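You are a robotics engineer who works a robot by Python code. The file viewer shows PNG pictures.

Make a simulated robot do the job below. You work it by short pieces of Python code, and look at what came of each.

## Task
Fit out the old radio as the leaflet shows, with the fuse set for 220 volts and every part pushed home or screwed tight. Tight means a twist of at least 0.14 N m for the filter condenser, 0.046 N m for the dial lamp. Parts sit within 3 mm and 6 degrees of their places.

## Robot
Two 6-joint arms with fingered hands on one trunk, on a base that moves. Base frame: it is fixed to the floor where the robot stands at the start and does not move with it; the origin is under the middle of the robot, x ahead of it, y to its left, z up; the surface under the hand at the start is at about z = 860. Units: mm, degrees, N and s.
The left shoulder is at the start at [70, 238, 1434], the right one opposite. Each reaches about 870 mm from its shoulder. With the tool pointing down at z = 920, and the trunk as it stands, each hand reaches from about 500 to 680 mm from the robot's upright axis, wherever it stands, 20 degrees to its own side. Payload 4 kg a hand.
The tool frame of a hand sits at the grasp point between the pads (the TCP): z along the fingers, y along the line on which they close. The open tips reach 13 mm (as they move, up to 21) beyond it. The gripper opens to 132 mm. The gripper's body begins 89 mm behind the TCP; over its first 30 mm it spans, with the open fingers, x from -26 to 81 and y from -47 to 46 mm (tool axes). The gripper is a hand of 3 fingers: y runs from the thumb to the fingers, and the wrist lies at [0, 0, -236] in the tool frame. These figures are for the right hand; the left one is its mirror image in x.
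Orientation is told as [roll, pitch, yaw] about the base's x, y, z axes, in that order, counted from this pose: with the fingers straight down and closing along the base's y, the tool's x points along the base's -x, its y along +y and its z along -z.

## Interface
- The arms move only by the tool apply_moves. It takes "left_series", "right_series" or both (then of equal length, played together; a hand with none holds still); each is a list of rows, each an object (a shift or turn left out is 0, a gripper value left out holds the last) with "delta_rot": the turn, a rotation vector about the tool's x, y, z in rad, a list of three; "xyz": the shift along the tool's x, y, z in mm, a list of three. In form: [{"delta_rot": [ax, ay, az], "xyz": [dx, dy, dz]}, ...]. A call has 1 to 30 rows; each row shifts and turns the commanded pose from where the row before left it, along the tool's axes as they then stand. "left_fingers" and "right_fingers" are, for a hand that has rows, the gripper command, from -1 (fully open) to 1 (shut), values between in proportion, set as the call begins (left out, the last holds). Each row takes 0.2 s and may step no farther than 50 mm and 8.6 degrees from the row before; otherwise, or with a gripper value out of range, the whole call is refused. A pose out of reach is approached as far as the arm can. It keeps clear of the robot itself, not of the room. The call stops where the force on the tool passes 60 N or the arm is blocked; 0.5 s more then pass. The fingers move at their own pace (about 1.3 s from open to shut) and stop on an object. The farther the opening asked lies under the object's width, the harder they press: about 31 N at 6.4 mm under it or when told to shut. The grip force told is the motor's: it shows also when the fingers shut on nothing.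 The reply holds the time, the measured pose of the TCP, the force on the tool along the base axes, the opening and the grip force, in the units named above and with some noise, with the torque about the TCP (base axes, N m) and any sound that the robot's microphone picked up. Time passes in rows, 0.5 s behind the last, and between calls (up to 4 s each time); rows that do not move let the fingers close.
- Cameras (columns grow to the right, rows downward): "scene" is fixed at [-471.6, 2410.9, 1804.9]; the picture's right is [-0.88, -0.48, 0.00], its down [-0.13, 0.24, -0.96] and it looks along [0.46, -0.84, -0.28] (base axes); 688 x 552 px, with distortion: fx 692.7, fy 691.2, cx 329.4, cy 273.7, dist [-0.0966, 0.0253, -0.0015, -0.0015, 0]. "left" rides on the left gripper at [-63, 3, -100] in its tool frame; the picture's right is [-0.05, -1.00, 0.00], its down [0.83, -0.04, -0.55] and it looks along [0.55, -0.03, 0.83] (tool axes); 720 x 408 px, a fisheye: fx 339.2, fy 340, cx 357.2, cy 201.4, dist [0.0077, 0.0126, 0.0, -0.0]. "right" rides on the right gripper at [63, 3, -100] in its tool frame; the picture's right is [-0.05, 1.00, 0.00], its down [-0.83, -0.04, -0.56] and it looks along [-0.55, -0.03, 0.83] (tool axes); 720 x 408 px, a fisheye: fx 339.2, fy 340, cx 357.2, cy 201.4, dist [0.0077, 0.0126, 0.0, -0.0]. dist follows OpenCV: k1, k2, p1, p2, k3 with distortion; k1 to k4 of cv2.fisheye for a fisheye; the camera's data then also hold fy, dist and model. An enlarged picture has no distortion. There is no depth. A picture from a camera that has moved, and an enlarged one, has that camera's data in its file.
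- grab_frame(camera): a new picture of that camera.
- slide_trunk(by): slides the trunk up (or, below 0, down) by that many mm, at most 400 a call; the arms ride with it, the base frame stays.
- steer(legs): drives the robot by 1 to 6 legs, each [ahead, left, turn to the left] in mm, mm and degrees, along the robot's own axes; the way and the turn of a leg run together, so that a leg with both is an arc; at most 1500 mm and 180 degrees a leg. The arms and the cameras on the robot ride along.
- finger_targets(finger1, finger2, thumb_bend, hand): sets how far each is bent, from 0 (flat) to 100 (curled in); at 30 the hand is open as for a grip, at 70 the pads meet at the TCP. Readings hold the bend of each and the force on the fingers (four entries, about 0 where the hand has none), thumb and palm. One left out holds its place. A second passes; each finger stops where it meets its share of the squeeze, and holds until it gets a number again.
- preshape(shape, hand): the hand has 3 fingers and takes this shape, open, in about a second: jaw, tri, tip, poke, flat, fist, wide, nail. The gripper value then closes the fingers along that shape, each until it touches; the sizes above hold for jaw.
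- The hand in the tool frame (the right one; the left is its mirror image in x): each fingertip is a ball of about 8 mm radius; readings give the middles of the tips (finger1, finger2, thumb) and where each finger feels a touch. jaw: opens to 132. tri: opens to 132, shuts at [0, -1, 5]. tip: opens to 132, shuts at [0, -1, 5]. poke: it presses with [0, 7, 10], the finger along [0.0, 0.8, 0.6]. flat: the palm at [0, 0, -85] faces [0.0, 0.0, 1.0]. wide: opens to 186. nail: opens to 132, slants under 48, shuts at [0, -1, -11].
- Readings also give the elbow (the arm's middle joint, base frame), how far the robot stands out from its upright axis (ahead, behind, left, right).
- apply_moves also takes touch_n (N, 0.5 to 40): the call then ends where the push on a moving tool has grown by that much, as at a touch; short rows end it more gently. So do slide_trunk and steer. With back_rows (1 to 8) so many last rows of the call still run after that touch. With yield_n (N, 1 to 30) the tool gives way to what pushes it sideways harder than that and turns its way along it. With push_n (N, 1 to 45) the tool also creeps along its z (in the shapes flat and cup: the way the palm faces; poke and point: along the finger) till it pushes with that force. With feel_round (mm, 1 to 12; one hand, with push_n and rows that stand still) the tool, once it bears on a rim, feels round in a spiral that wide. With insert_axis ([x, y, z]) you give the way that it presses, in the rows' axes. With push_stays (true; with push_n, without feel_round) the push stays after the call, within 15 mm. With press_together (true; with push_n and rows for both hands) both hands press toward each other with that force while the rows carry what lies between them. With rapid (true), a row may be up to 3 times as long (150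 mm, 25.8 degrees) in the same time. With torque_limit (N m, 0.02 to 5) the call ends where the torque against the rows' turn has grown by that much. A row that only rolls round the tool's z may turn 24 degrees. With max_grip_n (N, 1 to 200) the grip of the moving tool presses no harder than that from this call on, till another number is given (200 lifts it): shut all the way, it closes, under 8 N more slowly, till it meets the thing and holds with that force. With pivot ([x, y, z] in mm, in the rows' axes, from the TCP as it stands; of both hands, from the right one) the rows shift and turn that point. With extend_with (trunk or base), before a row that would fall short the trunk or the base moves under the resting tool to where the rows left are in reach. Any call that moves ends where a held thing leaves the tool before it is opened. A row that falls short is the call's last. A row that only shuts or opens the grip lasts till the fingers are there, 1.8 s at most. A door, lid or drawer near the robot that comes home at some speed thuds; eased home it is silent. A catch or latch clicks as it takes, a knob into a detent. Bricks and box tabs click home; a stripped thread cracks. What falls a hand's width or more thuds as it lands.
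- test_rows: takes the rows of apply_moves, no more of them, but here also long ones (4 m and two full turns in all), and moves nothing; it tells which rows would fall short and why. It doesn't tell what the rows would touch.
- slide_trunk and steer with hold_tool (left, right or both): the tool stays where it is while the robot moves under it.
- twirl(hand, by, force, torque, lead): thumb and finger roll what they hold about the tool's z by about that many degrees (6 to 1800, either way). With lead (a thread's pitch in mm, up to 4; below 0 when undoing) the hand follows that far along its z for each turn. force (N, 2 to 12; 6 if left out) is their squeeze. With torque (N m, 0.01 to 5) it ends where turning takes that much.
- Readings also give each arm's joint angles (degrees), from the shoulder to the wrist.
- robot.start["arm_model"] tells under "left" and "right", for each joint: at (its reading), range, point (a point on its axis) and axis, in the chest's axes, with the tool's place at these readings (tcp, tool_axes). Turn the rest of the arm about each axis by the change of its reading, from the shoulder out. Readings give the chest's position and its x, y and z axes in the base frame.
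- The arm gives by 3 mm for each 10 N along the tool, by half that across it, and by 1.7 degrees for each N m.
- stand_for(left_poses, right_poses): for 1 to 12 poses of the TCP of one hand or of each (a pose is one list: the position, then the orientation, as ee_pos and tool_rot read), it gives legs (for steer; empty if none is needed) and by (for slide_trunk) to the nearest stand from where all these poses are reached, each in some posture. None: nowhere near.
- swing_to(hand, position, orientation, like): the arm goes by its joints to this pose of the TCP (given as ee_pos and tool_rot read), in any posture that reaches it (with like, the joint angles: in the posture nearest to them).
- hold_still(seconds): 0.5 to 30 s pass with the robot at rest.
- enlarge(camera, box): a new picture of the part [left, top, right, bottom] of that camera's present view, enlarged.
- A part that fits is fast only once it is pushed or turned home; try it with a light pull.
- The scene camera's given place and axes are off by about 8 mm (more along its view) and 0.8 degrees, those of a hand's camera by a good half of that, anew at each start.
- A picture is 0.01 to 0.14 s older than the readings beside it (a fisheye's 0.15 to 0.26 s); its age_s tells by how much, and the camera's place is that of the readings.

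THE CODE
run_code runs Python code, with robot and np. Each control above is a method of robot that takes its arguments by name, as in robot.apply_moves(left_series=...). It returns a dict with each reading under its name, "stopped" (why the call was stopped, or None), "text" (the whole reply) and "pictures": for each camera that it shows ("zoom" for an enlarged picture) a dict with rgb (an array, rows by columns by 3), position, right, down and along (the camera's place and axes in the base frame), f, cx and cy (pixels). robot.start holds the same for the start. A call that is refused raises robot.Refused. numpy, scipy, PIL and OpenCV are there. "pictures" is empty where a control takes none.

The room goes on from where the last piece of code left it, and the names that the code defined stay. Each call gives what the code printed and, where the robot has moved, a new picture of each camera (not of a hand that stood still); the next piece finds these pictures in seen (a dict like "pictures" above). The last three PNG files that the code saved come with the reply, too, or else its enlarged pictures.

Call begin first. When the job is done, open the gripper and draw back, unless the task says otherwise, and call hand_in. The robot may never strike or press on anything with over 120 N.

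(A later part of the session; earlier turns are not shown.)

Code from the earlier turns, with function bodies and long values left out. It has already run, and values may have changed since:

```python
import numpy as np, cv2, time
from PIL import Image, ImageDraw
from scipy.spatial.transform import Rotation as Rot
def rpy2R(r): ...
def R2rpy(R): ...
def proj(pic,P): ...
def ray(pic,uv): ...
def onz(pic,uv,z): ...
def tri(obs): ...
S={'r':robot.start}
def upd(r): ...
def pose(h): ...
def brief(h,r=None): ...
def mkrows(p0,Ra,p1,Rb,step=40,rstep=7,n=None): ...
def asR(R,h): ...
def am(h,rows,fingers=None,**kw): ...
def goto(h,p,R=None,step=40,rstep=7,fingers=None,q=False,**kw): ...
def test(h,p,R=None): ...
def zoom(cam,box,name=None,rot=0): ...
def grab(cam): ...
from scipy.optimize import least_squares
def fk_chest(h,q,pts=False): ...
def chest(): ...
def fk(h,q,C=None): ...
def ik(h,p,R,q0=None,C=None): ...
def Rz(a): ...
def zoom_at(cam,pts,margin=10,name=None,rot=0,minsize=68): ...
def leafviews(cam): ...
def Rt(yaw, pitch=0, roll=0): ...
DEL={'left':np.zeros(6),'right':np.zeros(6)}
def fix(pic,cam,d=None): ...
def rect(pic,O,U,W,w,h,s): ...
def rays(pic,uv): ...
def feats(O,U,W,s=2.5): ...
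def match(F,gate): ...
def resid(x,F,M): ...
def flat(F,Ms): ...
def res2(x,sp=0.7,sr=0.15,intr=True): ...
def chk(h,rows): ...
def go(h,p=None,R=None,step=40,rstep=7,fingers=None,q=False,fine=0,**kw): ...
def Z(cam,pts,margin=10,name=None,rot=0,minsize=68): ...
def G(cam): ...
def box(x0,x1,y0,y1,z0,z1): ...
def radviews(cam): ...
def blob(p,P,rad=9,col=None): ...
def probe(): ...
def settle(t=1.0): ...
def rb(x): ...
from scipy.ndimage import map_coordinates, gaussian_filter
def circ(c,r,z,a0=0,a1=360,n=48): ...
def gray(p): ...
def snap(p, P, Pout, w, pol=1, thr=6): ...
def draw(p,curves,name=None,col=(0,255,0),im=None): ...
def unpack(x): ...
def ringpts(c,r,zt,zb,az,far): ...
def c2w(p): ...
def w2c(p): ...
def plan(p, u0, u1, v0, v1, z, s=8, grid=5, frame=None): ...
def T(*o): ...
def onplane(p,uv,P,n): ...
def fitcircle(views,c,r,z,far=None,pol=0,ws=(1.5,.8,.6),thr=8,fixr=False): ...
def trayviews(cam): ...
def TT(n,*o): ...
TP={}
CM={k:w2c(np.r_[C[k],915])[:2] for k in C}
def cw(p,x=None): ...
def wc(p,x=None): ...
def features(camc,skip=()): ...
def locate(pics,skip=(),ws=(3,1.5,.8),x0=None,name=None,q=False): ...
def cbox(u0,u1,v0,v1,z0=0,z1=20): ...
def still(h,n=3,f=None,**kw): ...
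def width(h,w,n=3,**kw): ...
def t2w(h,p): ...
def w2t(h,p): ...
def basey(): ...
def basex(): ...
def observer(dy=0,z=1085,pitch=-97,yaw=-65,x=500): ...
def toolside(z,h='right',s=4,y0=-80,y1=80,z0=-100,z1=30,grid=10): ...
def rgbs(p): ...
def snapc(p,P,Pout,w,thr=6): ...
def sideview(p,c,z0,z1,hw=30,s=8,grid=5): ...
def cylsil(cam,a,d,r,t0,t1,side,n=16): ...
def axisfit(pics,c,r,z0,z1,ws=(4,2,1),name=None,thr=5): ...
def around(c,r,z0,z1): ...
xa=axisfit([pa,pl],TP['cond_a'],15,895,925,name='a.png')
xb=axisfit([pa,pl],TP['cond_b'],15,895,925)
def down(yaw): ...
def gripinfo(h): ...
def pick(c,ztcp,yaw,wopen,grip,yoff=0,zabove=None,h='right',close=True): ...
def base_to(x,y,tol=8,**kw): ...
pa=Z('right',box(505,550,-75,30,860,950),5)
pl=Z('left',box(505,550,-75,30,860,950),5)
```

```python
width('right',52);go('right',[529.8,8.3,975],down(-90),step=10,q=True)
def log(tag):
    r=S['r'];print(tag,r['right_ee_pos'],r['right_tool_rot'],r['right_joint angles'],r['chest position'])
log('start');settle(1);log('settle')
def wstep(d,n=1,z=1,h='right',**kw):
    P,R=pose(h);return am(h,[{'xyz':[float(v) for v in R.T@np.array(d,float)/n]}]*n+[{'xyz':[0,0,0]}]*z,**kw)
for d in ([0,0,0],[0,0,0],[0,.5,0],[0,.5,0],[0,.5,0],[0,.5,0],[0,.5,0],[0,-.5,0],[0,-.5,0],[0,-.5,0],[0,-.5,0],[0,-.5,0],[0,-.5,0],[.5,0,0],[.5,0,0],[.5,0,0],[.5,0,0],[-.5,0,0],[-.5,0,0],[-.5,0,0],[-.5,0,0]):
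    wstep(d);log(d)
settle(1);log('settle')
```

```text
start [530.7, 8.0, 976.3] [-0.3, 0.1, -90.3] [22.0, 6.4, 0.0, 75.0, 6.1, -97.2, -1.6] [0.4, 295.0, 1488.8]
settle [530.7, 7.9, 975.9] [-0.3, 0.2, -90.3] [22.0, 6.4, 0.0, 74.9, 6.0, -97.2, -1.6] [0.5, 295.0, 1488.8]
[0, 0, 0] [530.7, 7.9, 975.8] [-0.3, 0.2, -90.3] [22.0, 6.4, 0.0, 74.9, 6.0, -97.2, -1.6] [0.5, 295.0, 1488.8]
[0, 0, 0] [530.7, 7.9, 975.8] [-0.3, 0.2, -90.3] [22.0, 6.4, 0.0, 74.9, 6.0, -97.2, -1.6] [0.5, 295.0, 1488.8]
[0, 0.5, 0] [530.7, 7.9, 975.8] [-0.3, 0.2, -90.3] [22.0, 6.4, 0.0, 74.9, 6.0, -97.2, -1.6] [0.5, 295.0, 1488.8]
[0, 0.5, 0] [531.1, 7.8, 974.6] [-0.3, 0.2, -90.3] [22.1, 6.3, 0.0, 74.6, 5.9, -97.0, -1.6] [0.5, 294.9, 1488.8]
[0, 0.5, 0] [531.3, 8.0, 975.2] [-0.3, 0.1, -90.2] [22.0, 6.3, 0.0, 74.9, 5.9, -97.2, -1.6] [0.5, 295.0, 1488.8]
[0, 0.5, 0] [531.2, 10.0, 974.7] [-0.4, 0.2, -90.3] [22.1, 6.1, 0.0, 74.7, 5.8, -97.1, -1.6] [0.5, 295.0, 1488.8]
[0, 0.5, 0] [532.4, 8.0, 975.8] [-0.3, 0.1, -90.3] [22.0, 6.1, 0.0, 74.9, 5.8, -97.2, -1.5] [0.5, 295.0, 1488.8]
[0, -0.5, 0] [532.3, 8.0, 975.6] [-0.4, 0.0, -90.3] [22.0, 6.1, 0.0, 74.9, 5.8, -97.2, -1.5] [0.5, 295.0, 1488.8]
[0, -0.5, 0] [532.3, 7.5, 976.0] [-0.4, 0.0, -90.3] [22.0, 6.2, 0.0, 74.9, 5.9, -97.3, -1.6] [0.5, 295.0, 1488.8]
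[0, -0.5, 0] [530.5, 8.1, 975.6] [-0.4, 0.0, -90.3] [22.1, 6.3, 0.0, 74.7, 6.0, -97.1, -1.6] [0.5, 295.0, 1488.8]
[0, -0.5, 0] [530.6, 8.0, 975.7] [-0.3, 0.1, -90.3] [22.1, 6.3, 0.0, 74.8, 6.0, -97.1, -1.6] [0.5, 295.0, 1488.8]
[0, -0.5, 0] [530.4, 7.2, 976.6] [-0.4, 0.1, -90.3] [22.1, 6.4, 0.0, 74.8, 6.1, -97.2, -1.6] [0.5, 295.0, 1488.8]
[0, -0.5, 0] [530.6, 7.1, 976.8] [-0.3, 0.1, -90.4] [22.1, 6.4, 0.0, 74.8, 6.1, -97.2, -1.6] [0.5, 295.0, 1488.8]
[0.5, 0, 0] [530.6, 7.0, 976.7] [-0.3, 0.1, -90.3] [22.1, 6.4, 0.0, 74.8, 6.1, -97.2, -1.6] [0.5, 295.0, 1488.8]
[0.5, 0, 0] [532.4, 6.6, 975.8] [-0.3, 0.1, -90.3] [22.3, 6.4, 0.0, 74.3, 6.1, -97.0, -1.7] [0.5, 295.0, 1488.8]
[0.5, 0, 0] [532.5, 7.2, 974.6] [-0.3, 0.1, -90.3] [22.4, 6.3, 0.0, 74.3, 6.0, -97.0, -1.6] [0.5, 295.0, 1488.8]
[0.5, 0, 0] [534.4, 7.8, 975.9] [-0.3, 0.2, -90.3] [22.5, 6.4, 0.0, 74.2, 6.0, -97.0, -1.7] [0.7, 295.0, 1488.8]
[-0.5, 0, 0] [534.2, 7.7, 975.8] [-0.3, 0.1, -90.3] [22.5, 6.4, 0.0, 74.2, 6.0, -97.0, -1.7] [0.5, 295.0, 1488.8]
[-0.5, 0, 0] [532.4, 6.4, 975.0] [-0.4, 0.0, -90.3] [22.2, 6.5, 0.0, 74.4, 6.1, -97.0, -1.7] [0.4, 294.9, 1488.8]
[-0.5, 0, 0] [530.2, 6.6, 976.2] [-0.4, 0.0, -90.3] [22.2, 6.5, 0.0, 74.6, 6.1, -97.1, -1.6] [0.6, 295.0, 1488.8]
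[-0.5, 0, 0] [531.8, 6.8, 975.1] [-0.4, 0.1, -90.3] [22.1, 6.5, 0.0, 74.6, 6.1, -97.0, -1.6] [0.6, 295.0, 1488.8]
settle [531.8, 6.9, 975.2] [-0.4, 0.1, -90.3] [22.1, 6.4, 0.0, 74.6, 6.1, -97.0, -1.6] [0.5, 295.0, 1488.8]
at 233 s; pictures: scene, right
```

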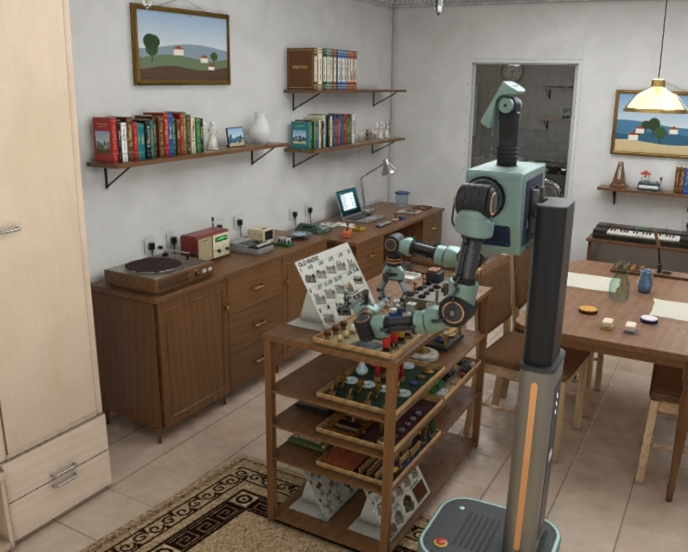

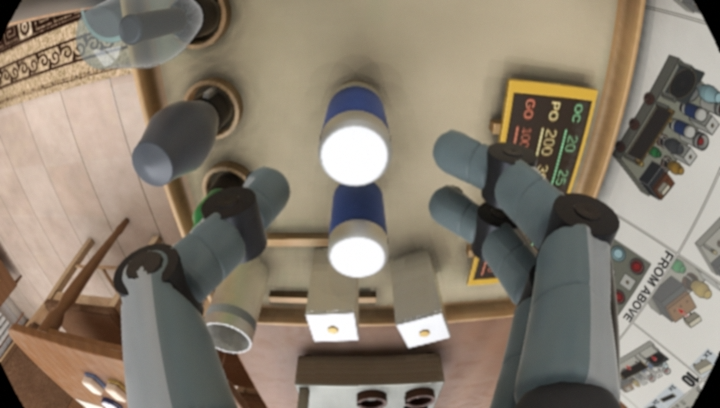

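```python
def track(ref,z):
    a=cv2.cvtColor(ref['rgb'],cv2.COLOR_RGB2GRAY).astype(np.float32);b=cv2.cvtColor(z['rgb'],cv2.COLOR_RGB2GRAY).astype(np.float32)
    t=a[200:520,200:520];res=cv2.matchTemplate(b,t,cv2.TM_CCOEFF_NORMED);_,m,_,l=cv2.minMaxLoc(res);return np.array(l)+160.
uv=proj(G('right'),[xa[0],xa[1],949])[0];bx=[uv[0]-60,uv[1]-60,uv[0]+60,uv[1]+60]
ref=fix(zoom('right',bx),'right');X=onz(ref,(360,360),945);cmd=np.zeros(3);p00=pose('right')[0]
for d in [[0,.5,0]]*6+[[0,-.5,0]]*6+[[.5,0,0]]*5+[[-.5,0,0]]*5:
    wstep(d,z=2);cmd+=d;z=zoom('right',bx);uvn=track(ref,z)
    real=X-onz(ref,uvn,945);rep=X-onz(ref,proj(fix(z,'right'),X)[0],945)
    print('cmd',cmd[:2],'real',real[:2],'by reading',rep[:2],'tcp',pose('right')[0]-p00)
```

```text
cmd [0.  0.5] real [ 0.07 -0.08] by reading [ 0.01 -0.  ] tcp [0. 0. 0.]
cmd [0. 1.] real [0.38 0.3 ] by reading [0.92 0.46] tcp [ 1.   1.  -0.6]
cmd [0.  1.5] real [0.11 0.72] by reading [0.96 0.6 ] tcp [ 1.   1.1 -0.6]
cmd [0. 2.] real [-0.73  1.33] by reading [-0.91  0.8 ] tcp [-0.8  0.8  0.9]
cmd [0.  2.5] real [-0.23  2.36] by reading [0.62 2.07] tcp [-1.   1.9 -0.1]
cmd [0. 3.] real [-0.23  2.36] by reading [0.63 2.05] tcp [-1.   1.9  0. ]
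cmd [0.  2.5] real [-0.23  2.36] by reading [0.62 2.04] tcp [-1.   1.9  0. ]
cmd [0. 2.] real [-0.24  2.2 ] by reading [-0.37  2.39] tcp [-1.3  2.6 -1.3]
cmd [0.  1.5] real [-0.34  1.71] by reading [-0.45  1.52] tcp [-1.7  2.6 -0.6]
cmd [0. 1.] real [-0.45  1.15] by reading [ 1.24 -0.11] tcp [-0.6  0.4  0.4]
cmd [0.  0.5] real [-0.33  0.66] by reading [ 0.64 -0.98] tcp [-0.5 -0.2  0.2]
cmd [0. 0.] real [-0.1  -0.47] by reading [ 1.17 -0.42] tcp [ 0.3 -1.2  0.1]
cmd [0.5 0. ] real [-0.03 -0.56] by reading [-0.24  0.46] tcp [-0.8 -0.7 -1.1]
cmd [1. 0.] real [0.53 0.37] by reading [-0.09  0.46] tcp [-0.6 -0.6 -0.9]
cmd [1.5 0. ] real [0.45 0.29] by reading [-0.2   0.51] tcp [-0.6 -0.7 -1. ]
cmd [2. 0.] real [ 1.38 -0.  ] by reading [ 1.25 -2.14] tcp [ 1.2 -0.5 -0.6]
cmd [2.5 0. ] real [ 2.37 -0.46] by reading [ 2.05 -1.21] tcp [ 2.1 -1.   0.7]
cmd [2. 0.] real [ 2.02 -0.28] by reading [ 1.7  -0.95] tcp [ 1.7 -1.   0.3]
cmd [1.5 0. ] real [ 1.59 -0.25] by reading [ 1.25 -1.15] tcp [1.  0.8 0.2]
cmd [1. 0.] real [ 1.59 -0.25] by reading [ 1.25 -1.15] tcp [1.1 0.8 0.2]
cmd [0.5 0. ] real [1.39 0.08] by reading [ 2.37 -1.6 ] tcp [0.5 1.  0.2]
cmd [0. 0.] real [-0.14  0.09] by reading [ 1.43 -1.03] tcp [ 0.1 -1.3 -0.3]
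at 248 s; pictures: scene, 790_zoom.png, 792_zoom.png, 794_zoom.png
```

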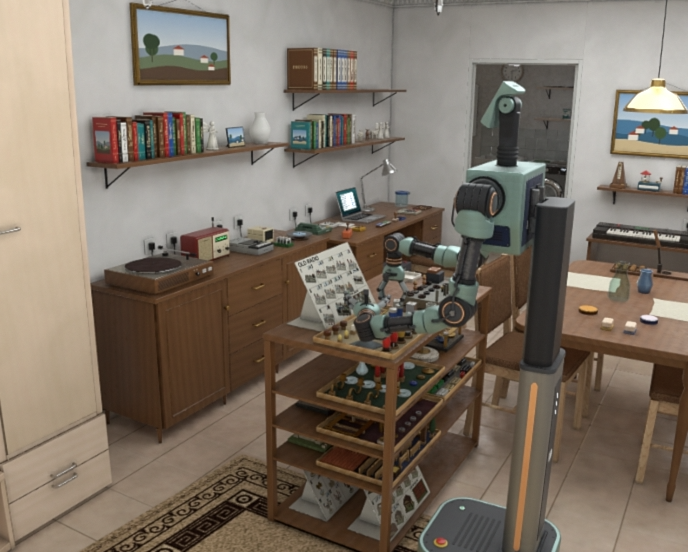

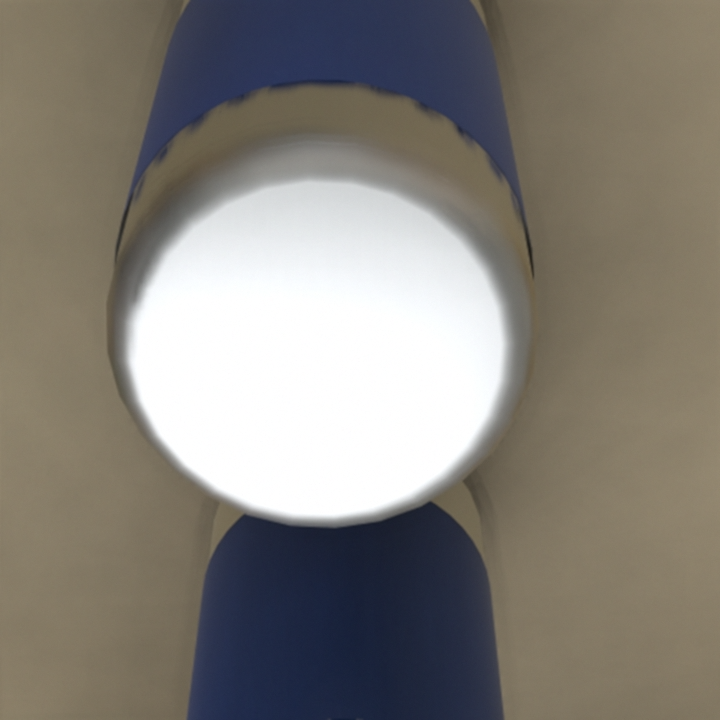

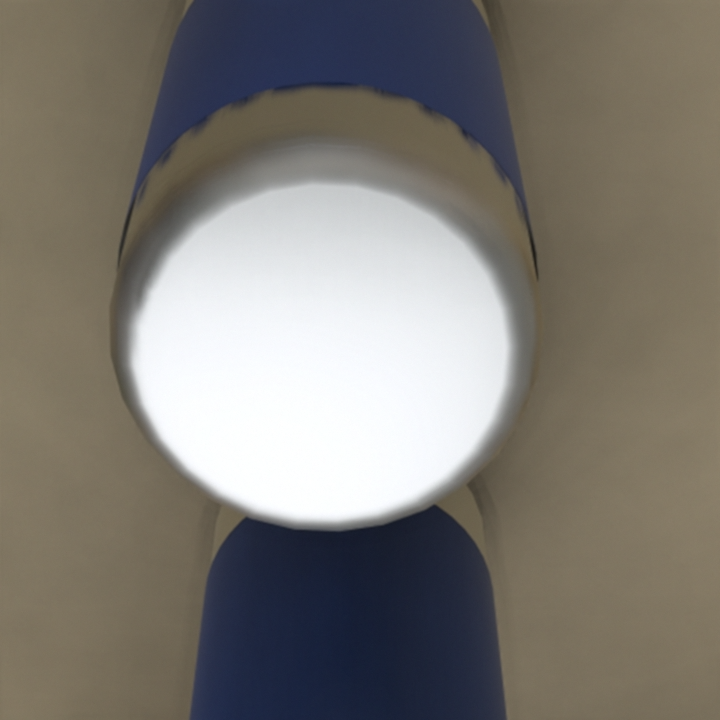

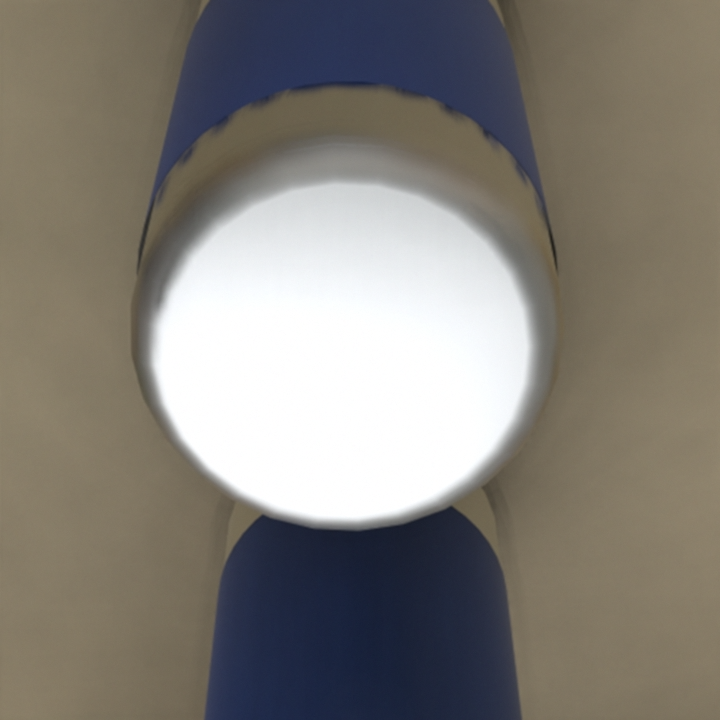

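```python
acc={'left':[],'right':[]}
rng=np.random.default_rng(1)
for i in range(30):
    d=[2.*(-1)**i,1.5*(-1)**i,1.5*(-1)**i]
    rows=[{'xyz':d},{'xyz':[0,0,0]}]
    r=upd(robot.apply_moves(left_series=rows,right_series=rows))
    for h in acc:
        p=r['pictures'][h];P,R=pose(h);A=np.array([p['right'],p['down'],p['along']]).T
        acc[h].append(np.r_[(p['position']-P)@R,np.degrees(Rot.from_matrix(R.T@A).as_rotvec())])
CT={}
for h in acc:
    a=np.array(acc[h]);print(h,a.mean(0),a.std(0));CT[h]=(a.mean(0)[:3],Rot.from_rotvec(np.radians(a.mean(0)[3:])).as_matrix());print(CT[h][1].T.round(4).tolist())
```

```text
Traceback (most recent call last):
  File "code43", line 9, in <module>
    p=r['pictures'][h];P,R=pose(h);A=np.array([p['right'],p['down'],p['along']]).T
      ~~~~~~~~~~~~~^^^
KeyError: 'left'
at 250 s; pictures: scene
```

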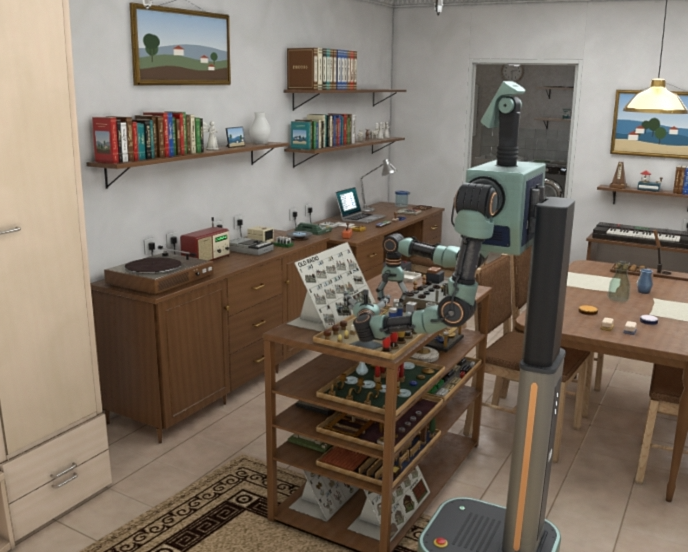

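```python
for i in range(1,32):
    d=[2.*(-1)**i,1.5*(-1)**i,1.5*(-1)**i]
    rows=[{'xyz':d},{'xyz':[0,0,0]}]
    r=upd(robot.apply_moves(left_series=rows,right_series=rows))
    for h in acc:
        p=grab(h);P,R=pose(h);A=np.array([p['right'],p['down'],p['along']]).T
        acc[h].append(np.r_[(p['position']-P)@R,np.degrees(Rot.from_matrix(R.T@A).as_rotvec())])
CT={}
for h in acc:
    a=np.array(acc[h]);print(h,a.mean(0),a.std(0));CT[h]=(a.mean(0)[:3],Rot.from_rotvec(np.radians(a.mean(0)[3:])).as_matrix());print(CT[h][1].T.round(4).tolist())
```

```text
left [ -63.23    2.54 -100.89  -25.94   27.29  -90.04] [0.87 0.82 0.81 0.1  0.09 0.06]
[[-0.0521, -0.9986, 0.0005], [0.8303, -0.0436, -0.5556], [0.5549, -0.0286, 0.8314]]
right [ 62.95   3.94 -99.99 -25.9  -27.27  89.99] [1.05 0.78 0.86 0.11 0.11 0.07]
[[-0.0514, 0.9987, 0.0], [-0.8308, -0.0427, -0.555], [-0.5543, -0.0286, 0.8319]]
at 271 s; pictures: scene, right
```

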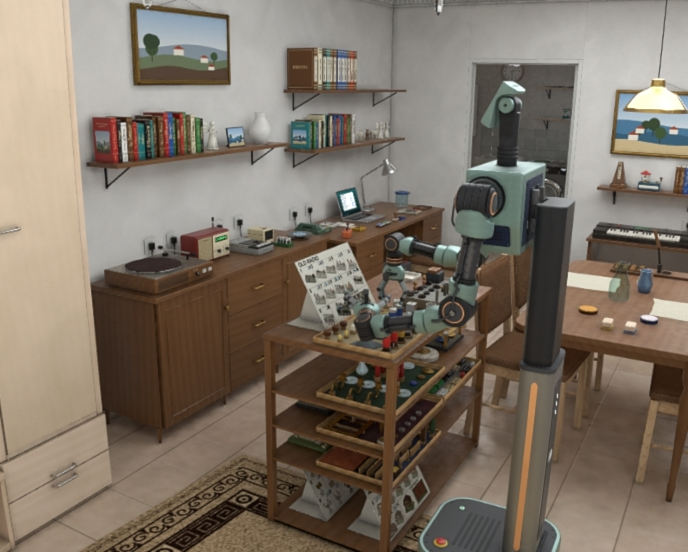

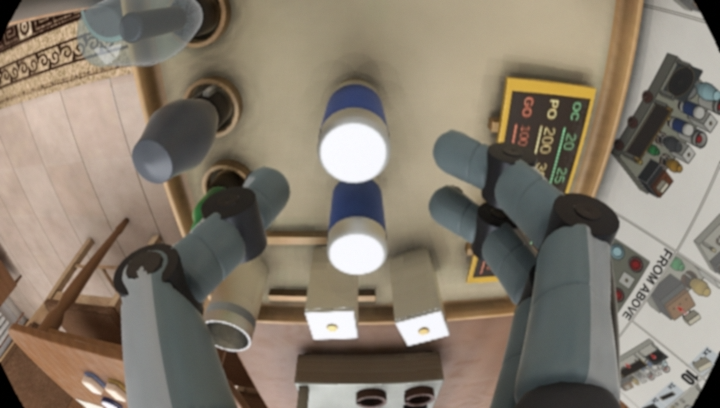

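```python
def orth(A): u,_,vt=np.linalg.svd(A);return u@vt
CT['right']=(np.array([63,3.25,-100.]),orth(np.array([[-0.0517,0.9987,0],[-0.8306,-0.043,-0.5553],[-0.5546,-0.0286,0.8317]]).T))
CT['left']=(np.array([-63,3.25,-100.]),orth(np.array([[-0.0517,-0.9987,0],[0.8306,-0.043,-0.5553],[0.5546,-0.0286,0.8317]]).T))
def rawpose(h):
    r=S['r'];return np.array(r[h+'_ee_pos'],float),rpy2R(r[h+'_tool_rot'])
EST={h:rawpose(h) for h in ('left','right')}
def pose(h): return EST[h][0].copy(),EST[h][1].copy()
def blend(h,P,R,g):
    p,r=rawpose(h);d=p-P;rv=Rot.from_matrix(R.T@r).as_rotvec()
    if np.linalg.norm(d)>3: g=1
    gr=1 if np.degrees(np.linalg.norm(rv))>.6 else max(g,.4)
    EST[h]=(P+g*d,orth(R@Rot.from_rotvec(rv*gr).as_matrix()))
def upd(r,moved=None,reset=False):
    if 'left_ee_pos' in r:
        prev=S['r'];S['r']=r
        for h in ('left','right'):
            if moved and h in moved: blend(h,*moved[h])
            elif reset: EST[h]=rawpose(h)
            else: blend(h,*EST[h],0.05)
    return r
def predict(h,rows):
    P,R=pose(h);L=0
    for w in rows:
        d=np.array(w.get('xyz',[0,0,0]),float);rv=np.array(w.get('delta_rot',[0,0,0]),float)
        P=P+R@d;R=R@Rot.from_rotvec(rv).as_matrix();L+=np.linalg.norm(d)+100*np.linalg.norm(rv)
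    return P,R,L
def am(h,rows,fingers=None,**kw):
    a={h+'_series':rows}
    if fingers is not None: a[h+'_fingers']=float(fingers)
    P,R,L=predict(h,rows);r=robot.apply_moves(**a,**kw)
    g=1 if (r['stopped'] or any(k in kw for k in('push_n','yield_n','pivot'))) else float(np.clip(0.05+L/200,0,.6))
    return upd(r,{h:(P,R,g)})
def fix(pic,cam,d=None,live=False):
    d=DEL[cam] if d is None else d
    A=orth(np.array([pic['right'],pic['down'],pic['along']]).T);pos=np.array(pic['position'])
    if live:
        P,R=pose(cam);pos=P+R@CT[cam][0];A=R@CT[cam][1]
    q=dict(pic);q['position']=pos+A@d[:3];B=A@Rot.from_rotvec(np.radians(d[3:])).as_matrix()
    q['right'],q['down'],q['along']=B.T;return q
def Z(cam,pts,margin=10,name=None,rot=0,minsize=68):
    z=zoom_at(cam,pts,margin,name,rot,minsize)
    return fix(z,cam,live=True) if cam!='scene' and z is not None else z
def G(cam): return fix(grab(cam),cam,live=True)
def go(h,p=None,R=None,step=40,rstep=7,fingers=None,q=True,check=True,**kw):
    p0,Ra=pose(h);Rb=asR(R,h);p=p0 if p is None else np.array(p,float)
    rows=mkrows(p0,Ra,p,Rb,step,rstep)
    if check: chk(h,rows if len(rows)<=30 else mkrows(p0,Ra,p,Rb,n=30))
    rows=rows+[{'xyz':[0,0,0]}]*(0 if kw.get('touch_n') else 2)
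    for i in range(0,len(rows),30):
        r=am(h,rows[i:i+30],fingers,**kw)
        if r['stopped']: break
    if not q or r['stopped']: brief(h)
    return r
def rel(h,d,step=10,**kw): return go(h,pose(h)[0]+np.array(d,float),None,step,**kw)
def base_to(x,y,tol=8,**kw):
    bx,by,bh=S['r']['robot x, y, heading'];d=np.array([x-bx,y-by,0])@Rz(bh)
    if np.hypot(*d[:2])<tol and abs(bh)<1: return
    r=upd(robot.steer(legs=[[float(d[0]),float(d[1]),float(-bh)]],**kw),reset=True)
    if r['stopped']: brief('right');raise RuntimeError('base stopped')
    r=upd(robot.hold_still(seconds=1),reset=True)
    print('base',r['robot x, y, heading'])
go('right',[529.8,8.3,972],down(-90));settle(.5)
pa=Z('right',around(xa,20,880,950),5)
def bandfit(p,c,r,ztop,name=None,ws=(3,1.5,.7),zs=(895,925)):
    # silhouettes of the blue band plus its near top edge
    x=np.r_[c[0],c[1],ztop];d=np.array([0,0,1.])
    def cur(x):
        dd=p['position'][:2]-x[:2];az=np.degrees(np.arctan2(dd[1],dd[0]))
        out=[cylsil(p['position'],np.r_[x[:2],0],d,r,x[2]-42,x[2]-8,sd) for sd in (-1,1)]
        for zz in (x[2],x[2]-46): out.append((circ(x,r,zz,az-55,az+55,16),circ(x,r+1,zz,az-55,az+55,16)))
        return out
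    for w in ws:
        ms=[snapc(p,P,Po,w,5) for P,Po in cur(x)]
        f=lambda x:np.concatenate([(((proj(p,P)-uv)*n).sum(1)/sc)[ok] for (P,Po),(uv,n,ok,sc) in zip(cur(x),ms)])
        s=least_squares(f,x,loss='cauchy',f_scale=w/4);x=s.x
    if name: draw(p,[P for P,Po in cur(x)],name)
    print(x,np.median(np.abs(s.fun)).round(2),len(s.fun));return x
xx=bandfit(pa,xa,16.12,935.5,'a.png')
print(w2t('right',xx))
```

```text
[529.94   6.43 936.46] 0.04 63
[-1.93  0.11 35.46]
at 272 s; pictures: scene, right, a.png
```

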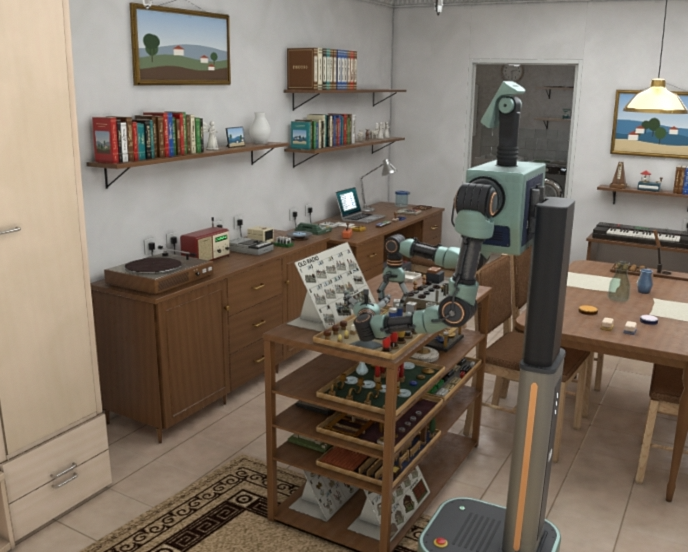

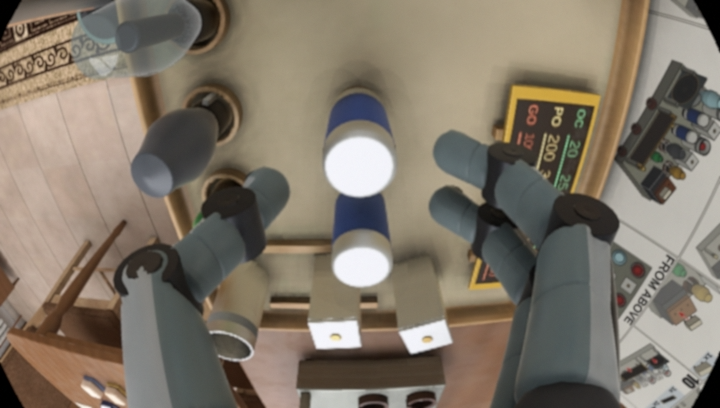

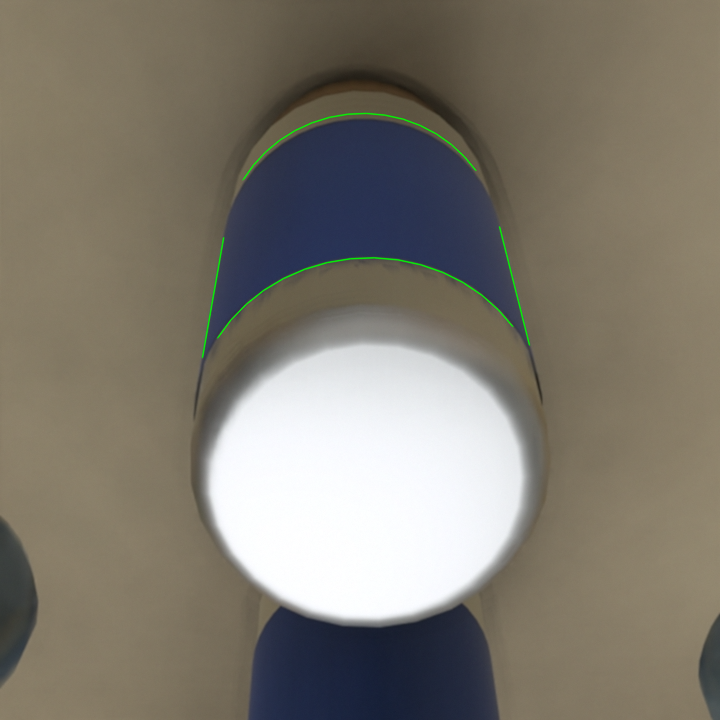

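```python
def pick(c,ztcp,yaw,wopen,grip,yoff=0,zabove=None,h='right',close=True,R=None):
    R=down(yaw) if R is None else R;p=np.r_[c[0],c[1],ztcp]-R@np.array([0,yoff,0])
    if wopen: width(h,wopen)
    go(h,[p[0],p[1],zabove or ztcp+25],R)
    r=go(h,p,R,step=5,touch_n=4)
    if r['stopped']: raise RuntimeError('touch on the way down')
    settle(.5)
    if close:
        still(h,6,1.0,max_grip_n=grip);still(h,3);brief(h);gripinfo(h)
pick([530.3,7.0],944.5,-90,None,20,1.15)
r=rel('right',[0,0,20],step=3,q=False);gripinfo('right')
rel('right',[0,0,75],step=10);settle(.5)
P=pose('right')[0];zl=Z('left',around(P,30,P[2]-90,P[2]+20),0,'a.png')
Image.fromarray(sideview(zl,t2w('right',[0,1.15,40]),P[2]-90,P[2]+20,s=6)).save('b.png');print(P)
```

```text
right pos [528.0, 9.3, 942.6] rot [0.2, 0.1, -89.8] F [-1.2, -0.8, -0.1] M [-0.01, 0.02, 0.04] w 22.8 g 13.9 stop: None
   >> right joints allow a turn about the tool's z of: [170.0, -170.0]
w 22.8 g 13.9 ff [5.2, 7.8, 0.1, 0.1, 12.7, 0.1] tips [[12.4, 18.5, 4.8], [-12.4, 19.9, 6.5], [-0.4, -19.7, 3.6]]
right pos [528.5, 9.7, 963.4] rot [0.2, 0.1, -89.8] F [-0.3, -0.1, -0.7] M [0.0, -0.02, 0.04] w 22.8 g 20.0 stop: None
   >> right joints allow a turn about the tool's z of: [170.0, -170.0]
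w 22.8 g 20.0 ff [7.9, 10.4, 0.0, 0.1, 17.9, 0.0] tips [[12.4, 18.5, 4.8], [-12.4, 19.9, 6.5], [-0.4, -19.7, 3.6]]
[ 528.25    9.42 1037.96]
at 282 s; pictures: scene, right, a.png, b.png
```

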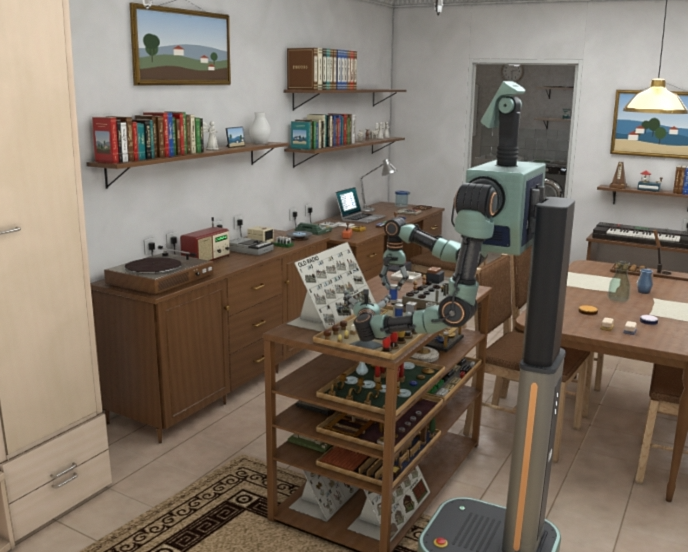

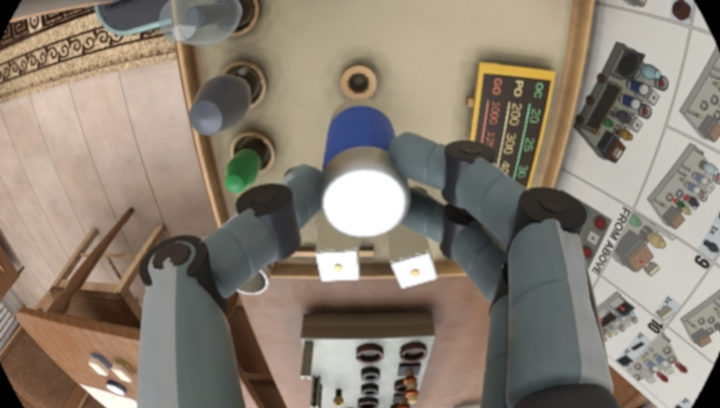

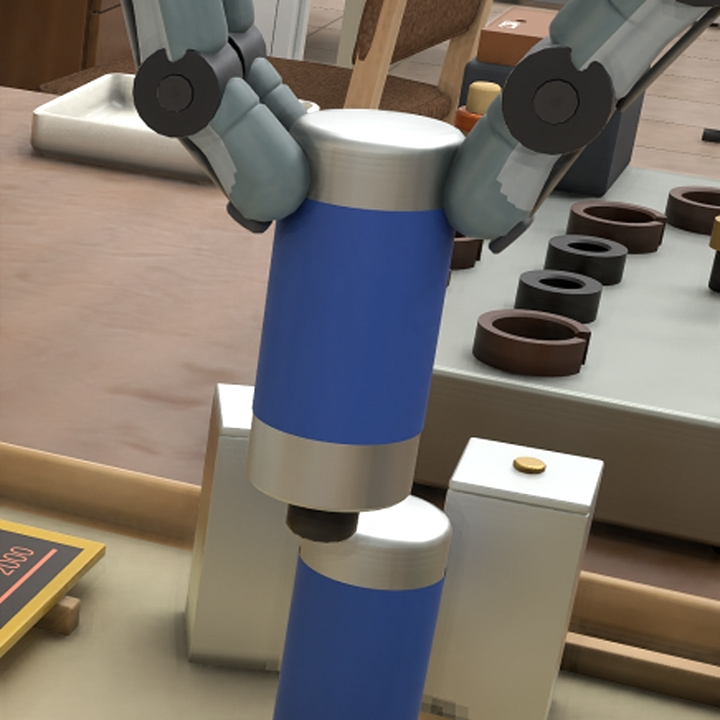

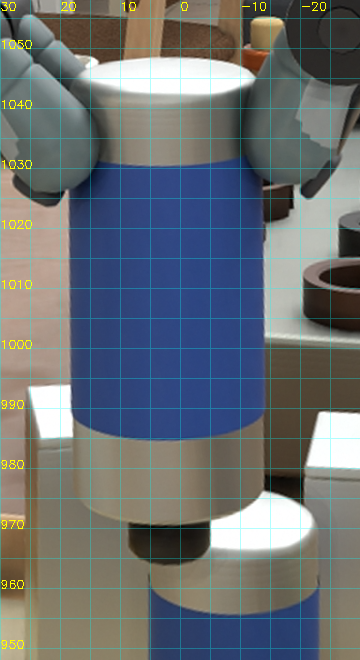

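```python
rel('right',[0,0,25]);base_to(0,-130)
tg=cw(np.r_[CM['cond2'],10.9]);print(tg)
go('right',[tg[0],tg[1],1040],down(-60));go('right',[tg[0],tg[1],1005],down(-60),step=10);settle()
def shots(tgt,r=35,z0=-15,z1=100,skip=(),ws=(4,2,.8),names=('a.png','b.png')):
    # pictures of both cameras, each re-posed by the chassis itself; world = chassis at CH['x']
    out=[]
    for cam,nm in zip(('right','left'),names):
        wide=[Z(cam,cbox(-140,25,-150,25),0),Z(cam,cbox(-140,25,-300,-125),0)]
        z=Z(cam,around(tgt,r,tgt[2]+z0,tgt[2]+z1),0)
        x=locate(wide+[z],skip,ws,name=nm)
        out.append(repose(z,x))
        if cam=='right': XR=x
    return out,XR
def repose(p,x):
    q=dict(p);o=cw(wc(p['position'],x))
    for k in ('right','down','along'): q[k]=cw(wc(p['position']+p[k],x))-o
    q['position']=o;return q
(pr,pl),XR=shots(tg)
Image.fromarray(np.hstack([pr['rgb'],pl['rgb']])).save('c.png')
```

```text
base [-0.4, -127.1, -0.5]
[ 526.18 -424.76  915.  ]
chassis offset [-0.19 -0.8   1.07  0.04 -0.13  0.15] inliers 246/274 {'red1': 16, 'red2': 7, 'grey': 30, 'blue': 17, 'cond1': 47, 'cond2': 35, 'p2': 24, 'p3': 42, 'h110': 10, 'hC': 9, 'h130': 9}
chassis offset [ 1.69  0.78  2.61  0.05 -0.05 -0.06] inliers 618/750 {'red1': 23, 'amber': 23, 'grey': 56, 'green': 120, 'blue': 44, 'cond1': 104, 'cond2': 99, 'p1': 24, 'p2': 26, 'p3': 28, 'hC': 17, 'h220': 32, 'h130': 12}
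at 292 s; pictures: scene, right, left, a.png, b.png, c.png
```

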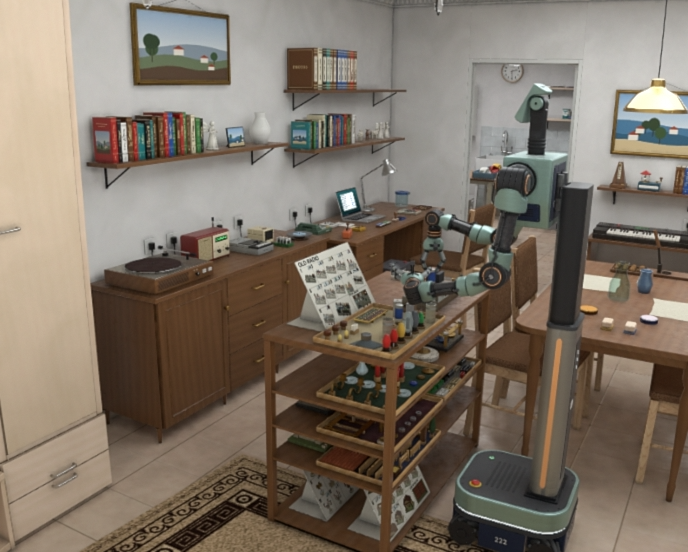

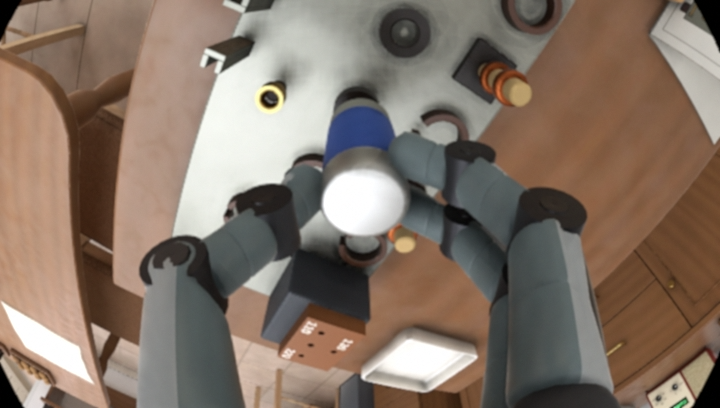

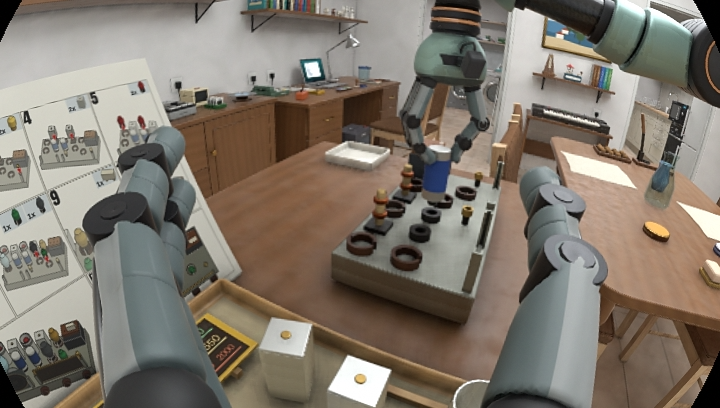

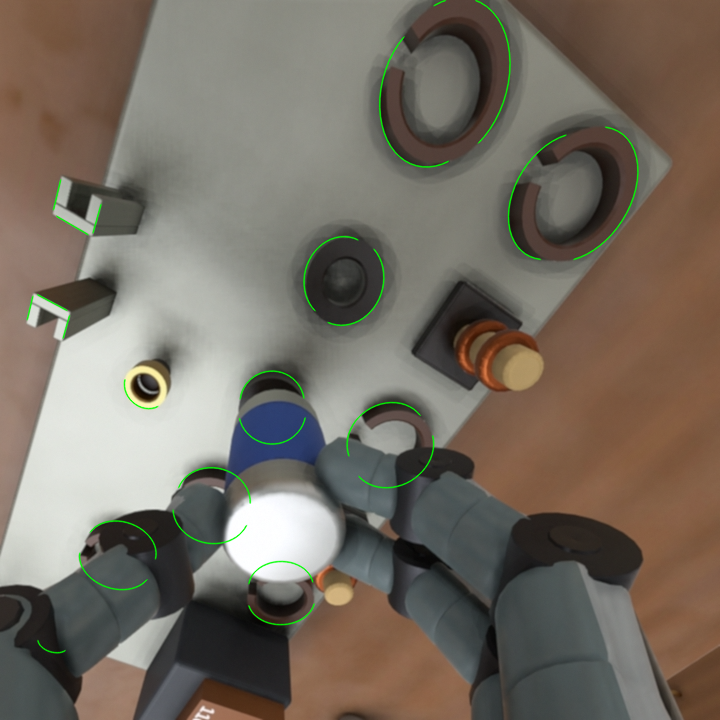

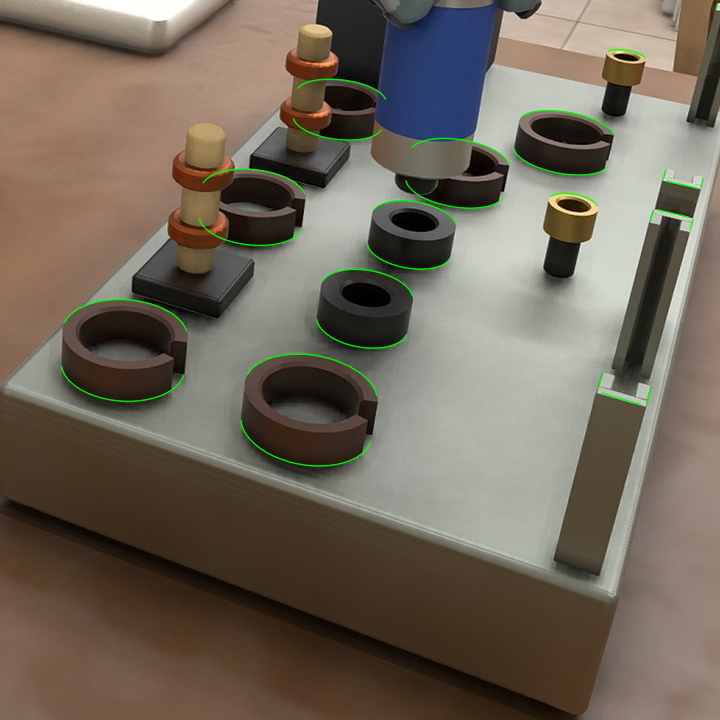

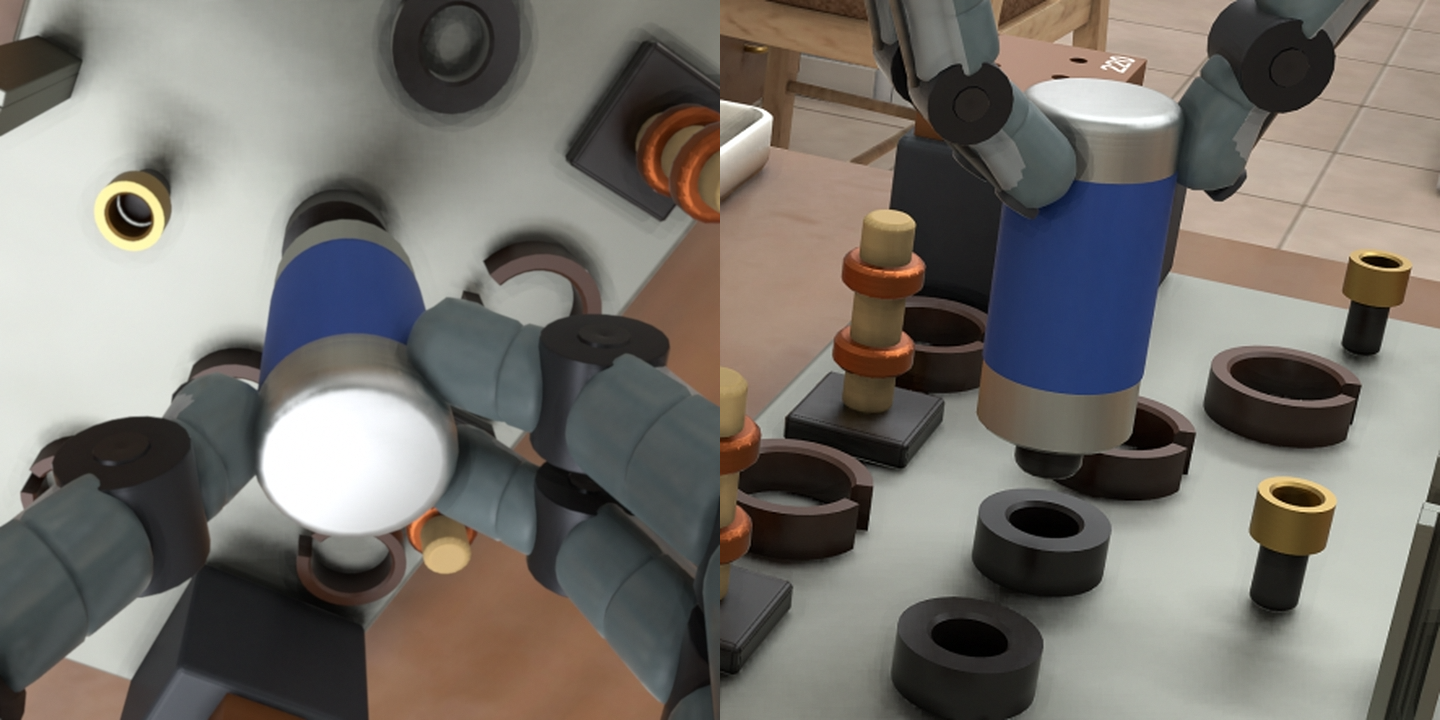

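```python
def axis_of(x): d=np.array([np.tan(np.radians(x[3])),np.tan(np.radians(x[4])),1.]);return d/np.linalg.norm(d)
def revcurves(cam,x,model):
    a=x[:3];d=axis_of(x);out=[]
    v=cam-a;v=v-d*(v@d);e=v/np.linalg.norm(v);f=np.cross(d,e)
    for m in model:
        if m[0]=='sil':
            for sd in (-1,1): out.append(cylsil(cam,a,d,m[1],m[2],m[3],sd))
        elif m[0] in ('near','far','all'):
            half=m[3] if len(m)>3 else 55
            an=np.radians(np.linspace(-half,half,16)+(180 if m[0]=='far' else 0));o=np.cos(an)[:,None]*e+np.sin(an)[:,None]*f
            P=a+m[2]*d+m[1]*o;out.append((P,P+o))
        elif m[0]=='cone':
            r0,t0,r1,t1=m[1:5];k=(r1-r0)/(t1-t0);tt=np.linspace(t0,t1,12);rr=r0+k*(tt-t0)
            D=np.linalg.norm(v);hc=(cam-a)@d;cs=np.clip((r0+k*(hc-t0))/D,-.97,.97)
            for sd in (-1,1):
                o=e*cs+sd*f*np.sqrt(1-cs*cs);P=a+tt[:,None]*d+rr[:,None]*o;out.append((P,P+o))
    return out
def revfit(pics,model,x0,ws=(3,1.5,.7),name=None,prior=(.02,.02,.02,.03,.03),thr=5,q=False):
    x0=np.array(x0,float);x=x0.copy();pr_=np.r_[prior,[.03]*(len(x0)-5)]
    M=model if callable(model) else (lambda x:model)
    for w in ws:
        ms=[[snapc(p,P,Po,w,thr) for P,Po in revcurves(p['position'],x,M(x))] for p in pics]
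        def f(x): return np.concatenate([(((proj(p,P)-uv)*n).sum(1)/sc)[ok] for p,m in zip(pics,ms) for (P,Po),(uv,n,ok,sc) in zip(revcurves(p['position'],x,M(x)),m)]+[(x-x0)*pr_])
        for fs in (w/3,w/8): s=least_squares(f,x,loss='cauchy',f_scale=fs);x=s.x
    e=np.abs(s.fun[:-len(x)])
    if name: Image.fromarray(np.hstack([draw(p,[P for P,Po in revcurves(p['position'],x,M(x))]) for p in pics])).save(name)
    if not q: print('fit',x,'inl %d/%d'%((e<.15).sum(),len(e)))
    return x
MC=lambda x:[('sil',16.12,26,60),('near',16.12,22.6),('near',16.12,22.6+x[5]),('near',15.95,x[6])]
x0=np.r_[t2w('right',[0,2,72]),0,0,44,9.7]
xf=revfit([pr,pl],MC,x0,name='a.png');print(xf[:3]-tg)
```

```text
fit [ 527.37 -423.6   929.02    1.     -0.62   43.96    9.52] inl 102/135
[ 1.19  1.16 14.02]
at 292 s; pictures: a.png
```

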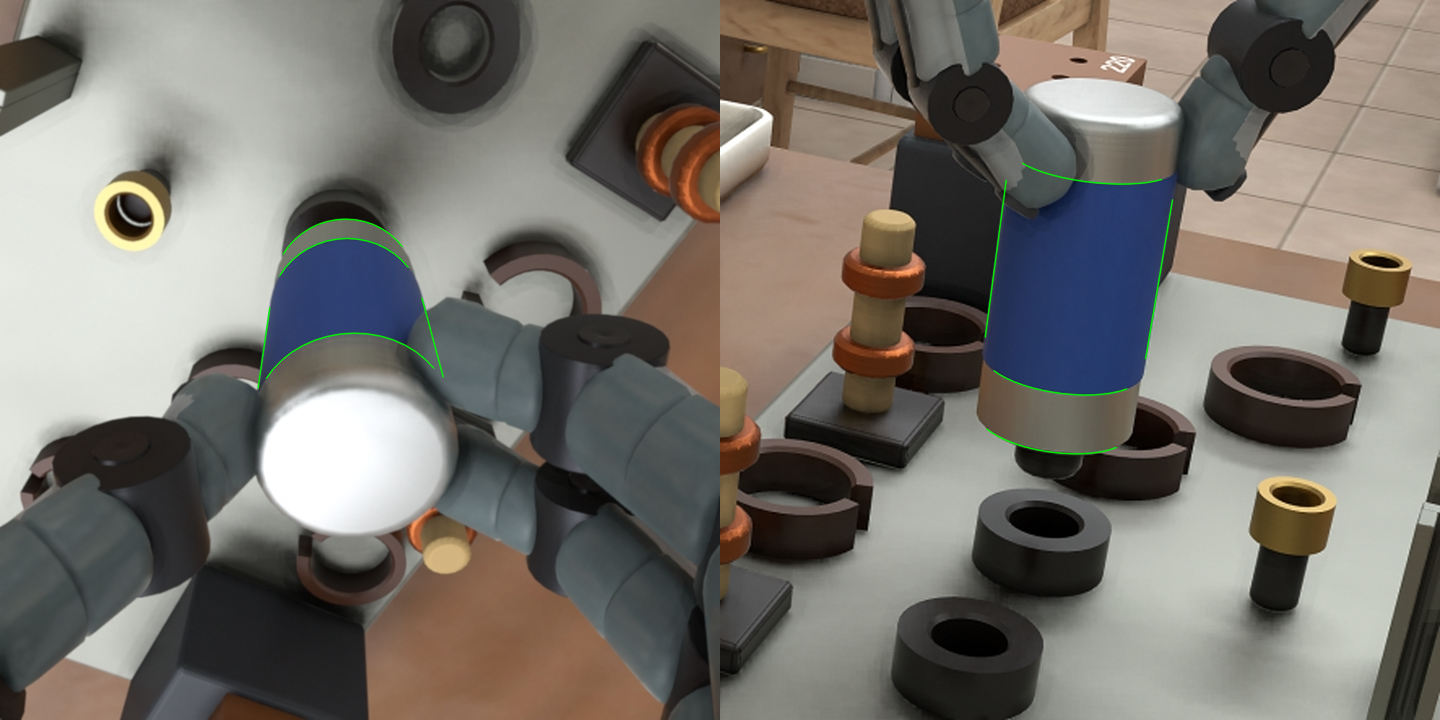

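```python
MC=[('sil',16.12,26,58),('near',16.12,22.6),('near',16.12,66.6,45),('near',15.95,9.55)]
def correct(xf,tg,height,h='right',spin=0,tilt=True):
    d=axis_of(xf);rv=np.cross(d,[0,0,1.]) if tilt else np.zeros(3)
    Q=Rz(spin)@Rot.from_rotvec(rv).as_matrix();P,R=pose(h)
    newtip=np.array(tg,float)+[0,0,height]
    go(h,newtip+Q@(P-xf[:3]),Q@R,step=5);settle(.5)
    return np.r_[newtip,0,0]
x1=correct(xf,tg,3)
(pr,pl),XR=shots(tg,names=(None,None))
xf=revfit([pr,pl],MC,x1,name='a.png');print(xf[:3]-tg, 'part tip in tool',w2t('right',cw(wc(xf[:3]),XR)))
```

```text
chassis offset [-0.6   0.19  0.45 -0.09 -0.09 -0.12] inliers 234/263 {'red1': 16, 'grey': 30, 'blue': 18, 'cond1': 32, 'cond2': 33, 'h110': 14, 'p2': 24, 'p3': 47, 'hC': 10, 'h130': 10}
chassis offset [ 1.82  0.47  2.54  0.04 -0.06 -0.03] inliers 650/739 {'red1': 21, 'amber': 32, 'grey': 29, 'green': 130, 'blue': 38, 'cond1': 96, 'cond2': 100, 'p1': 26, 'p2': 32, 'p3': 34, 'h110': 32, 'hC': 32, 'h220': 32, 'p4': 12}
fit [ 526.18 -425.64  919.07    0.13   -0.1 ] inl 112/135
[ 0.01 -0.89  4.07] part tip in tool [-0.29  0.89 74.32]
at 293 s; pictures: scene, right, a.png
```

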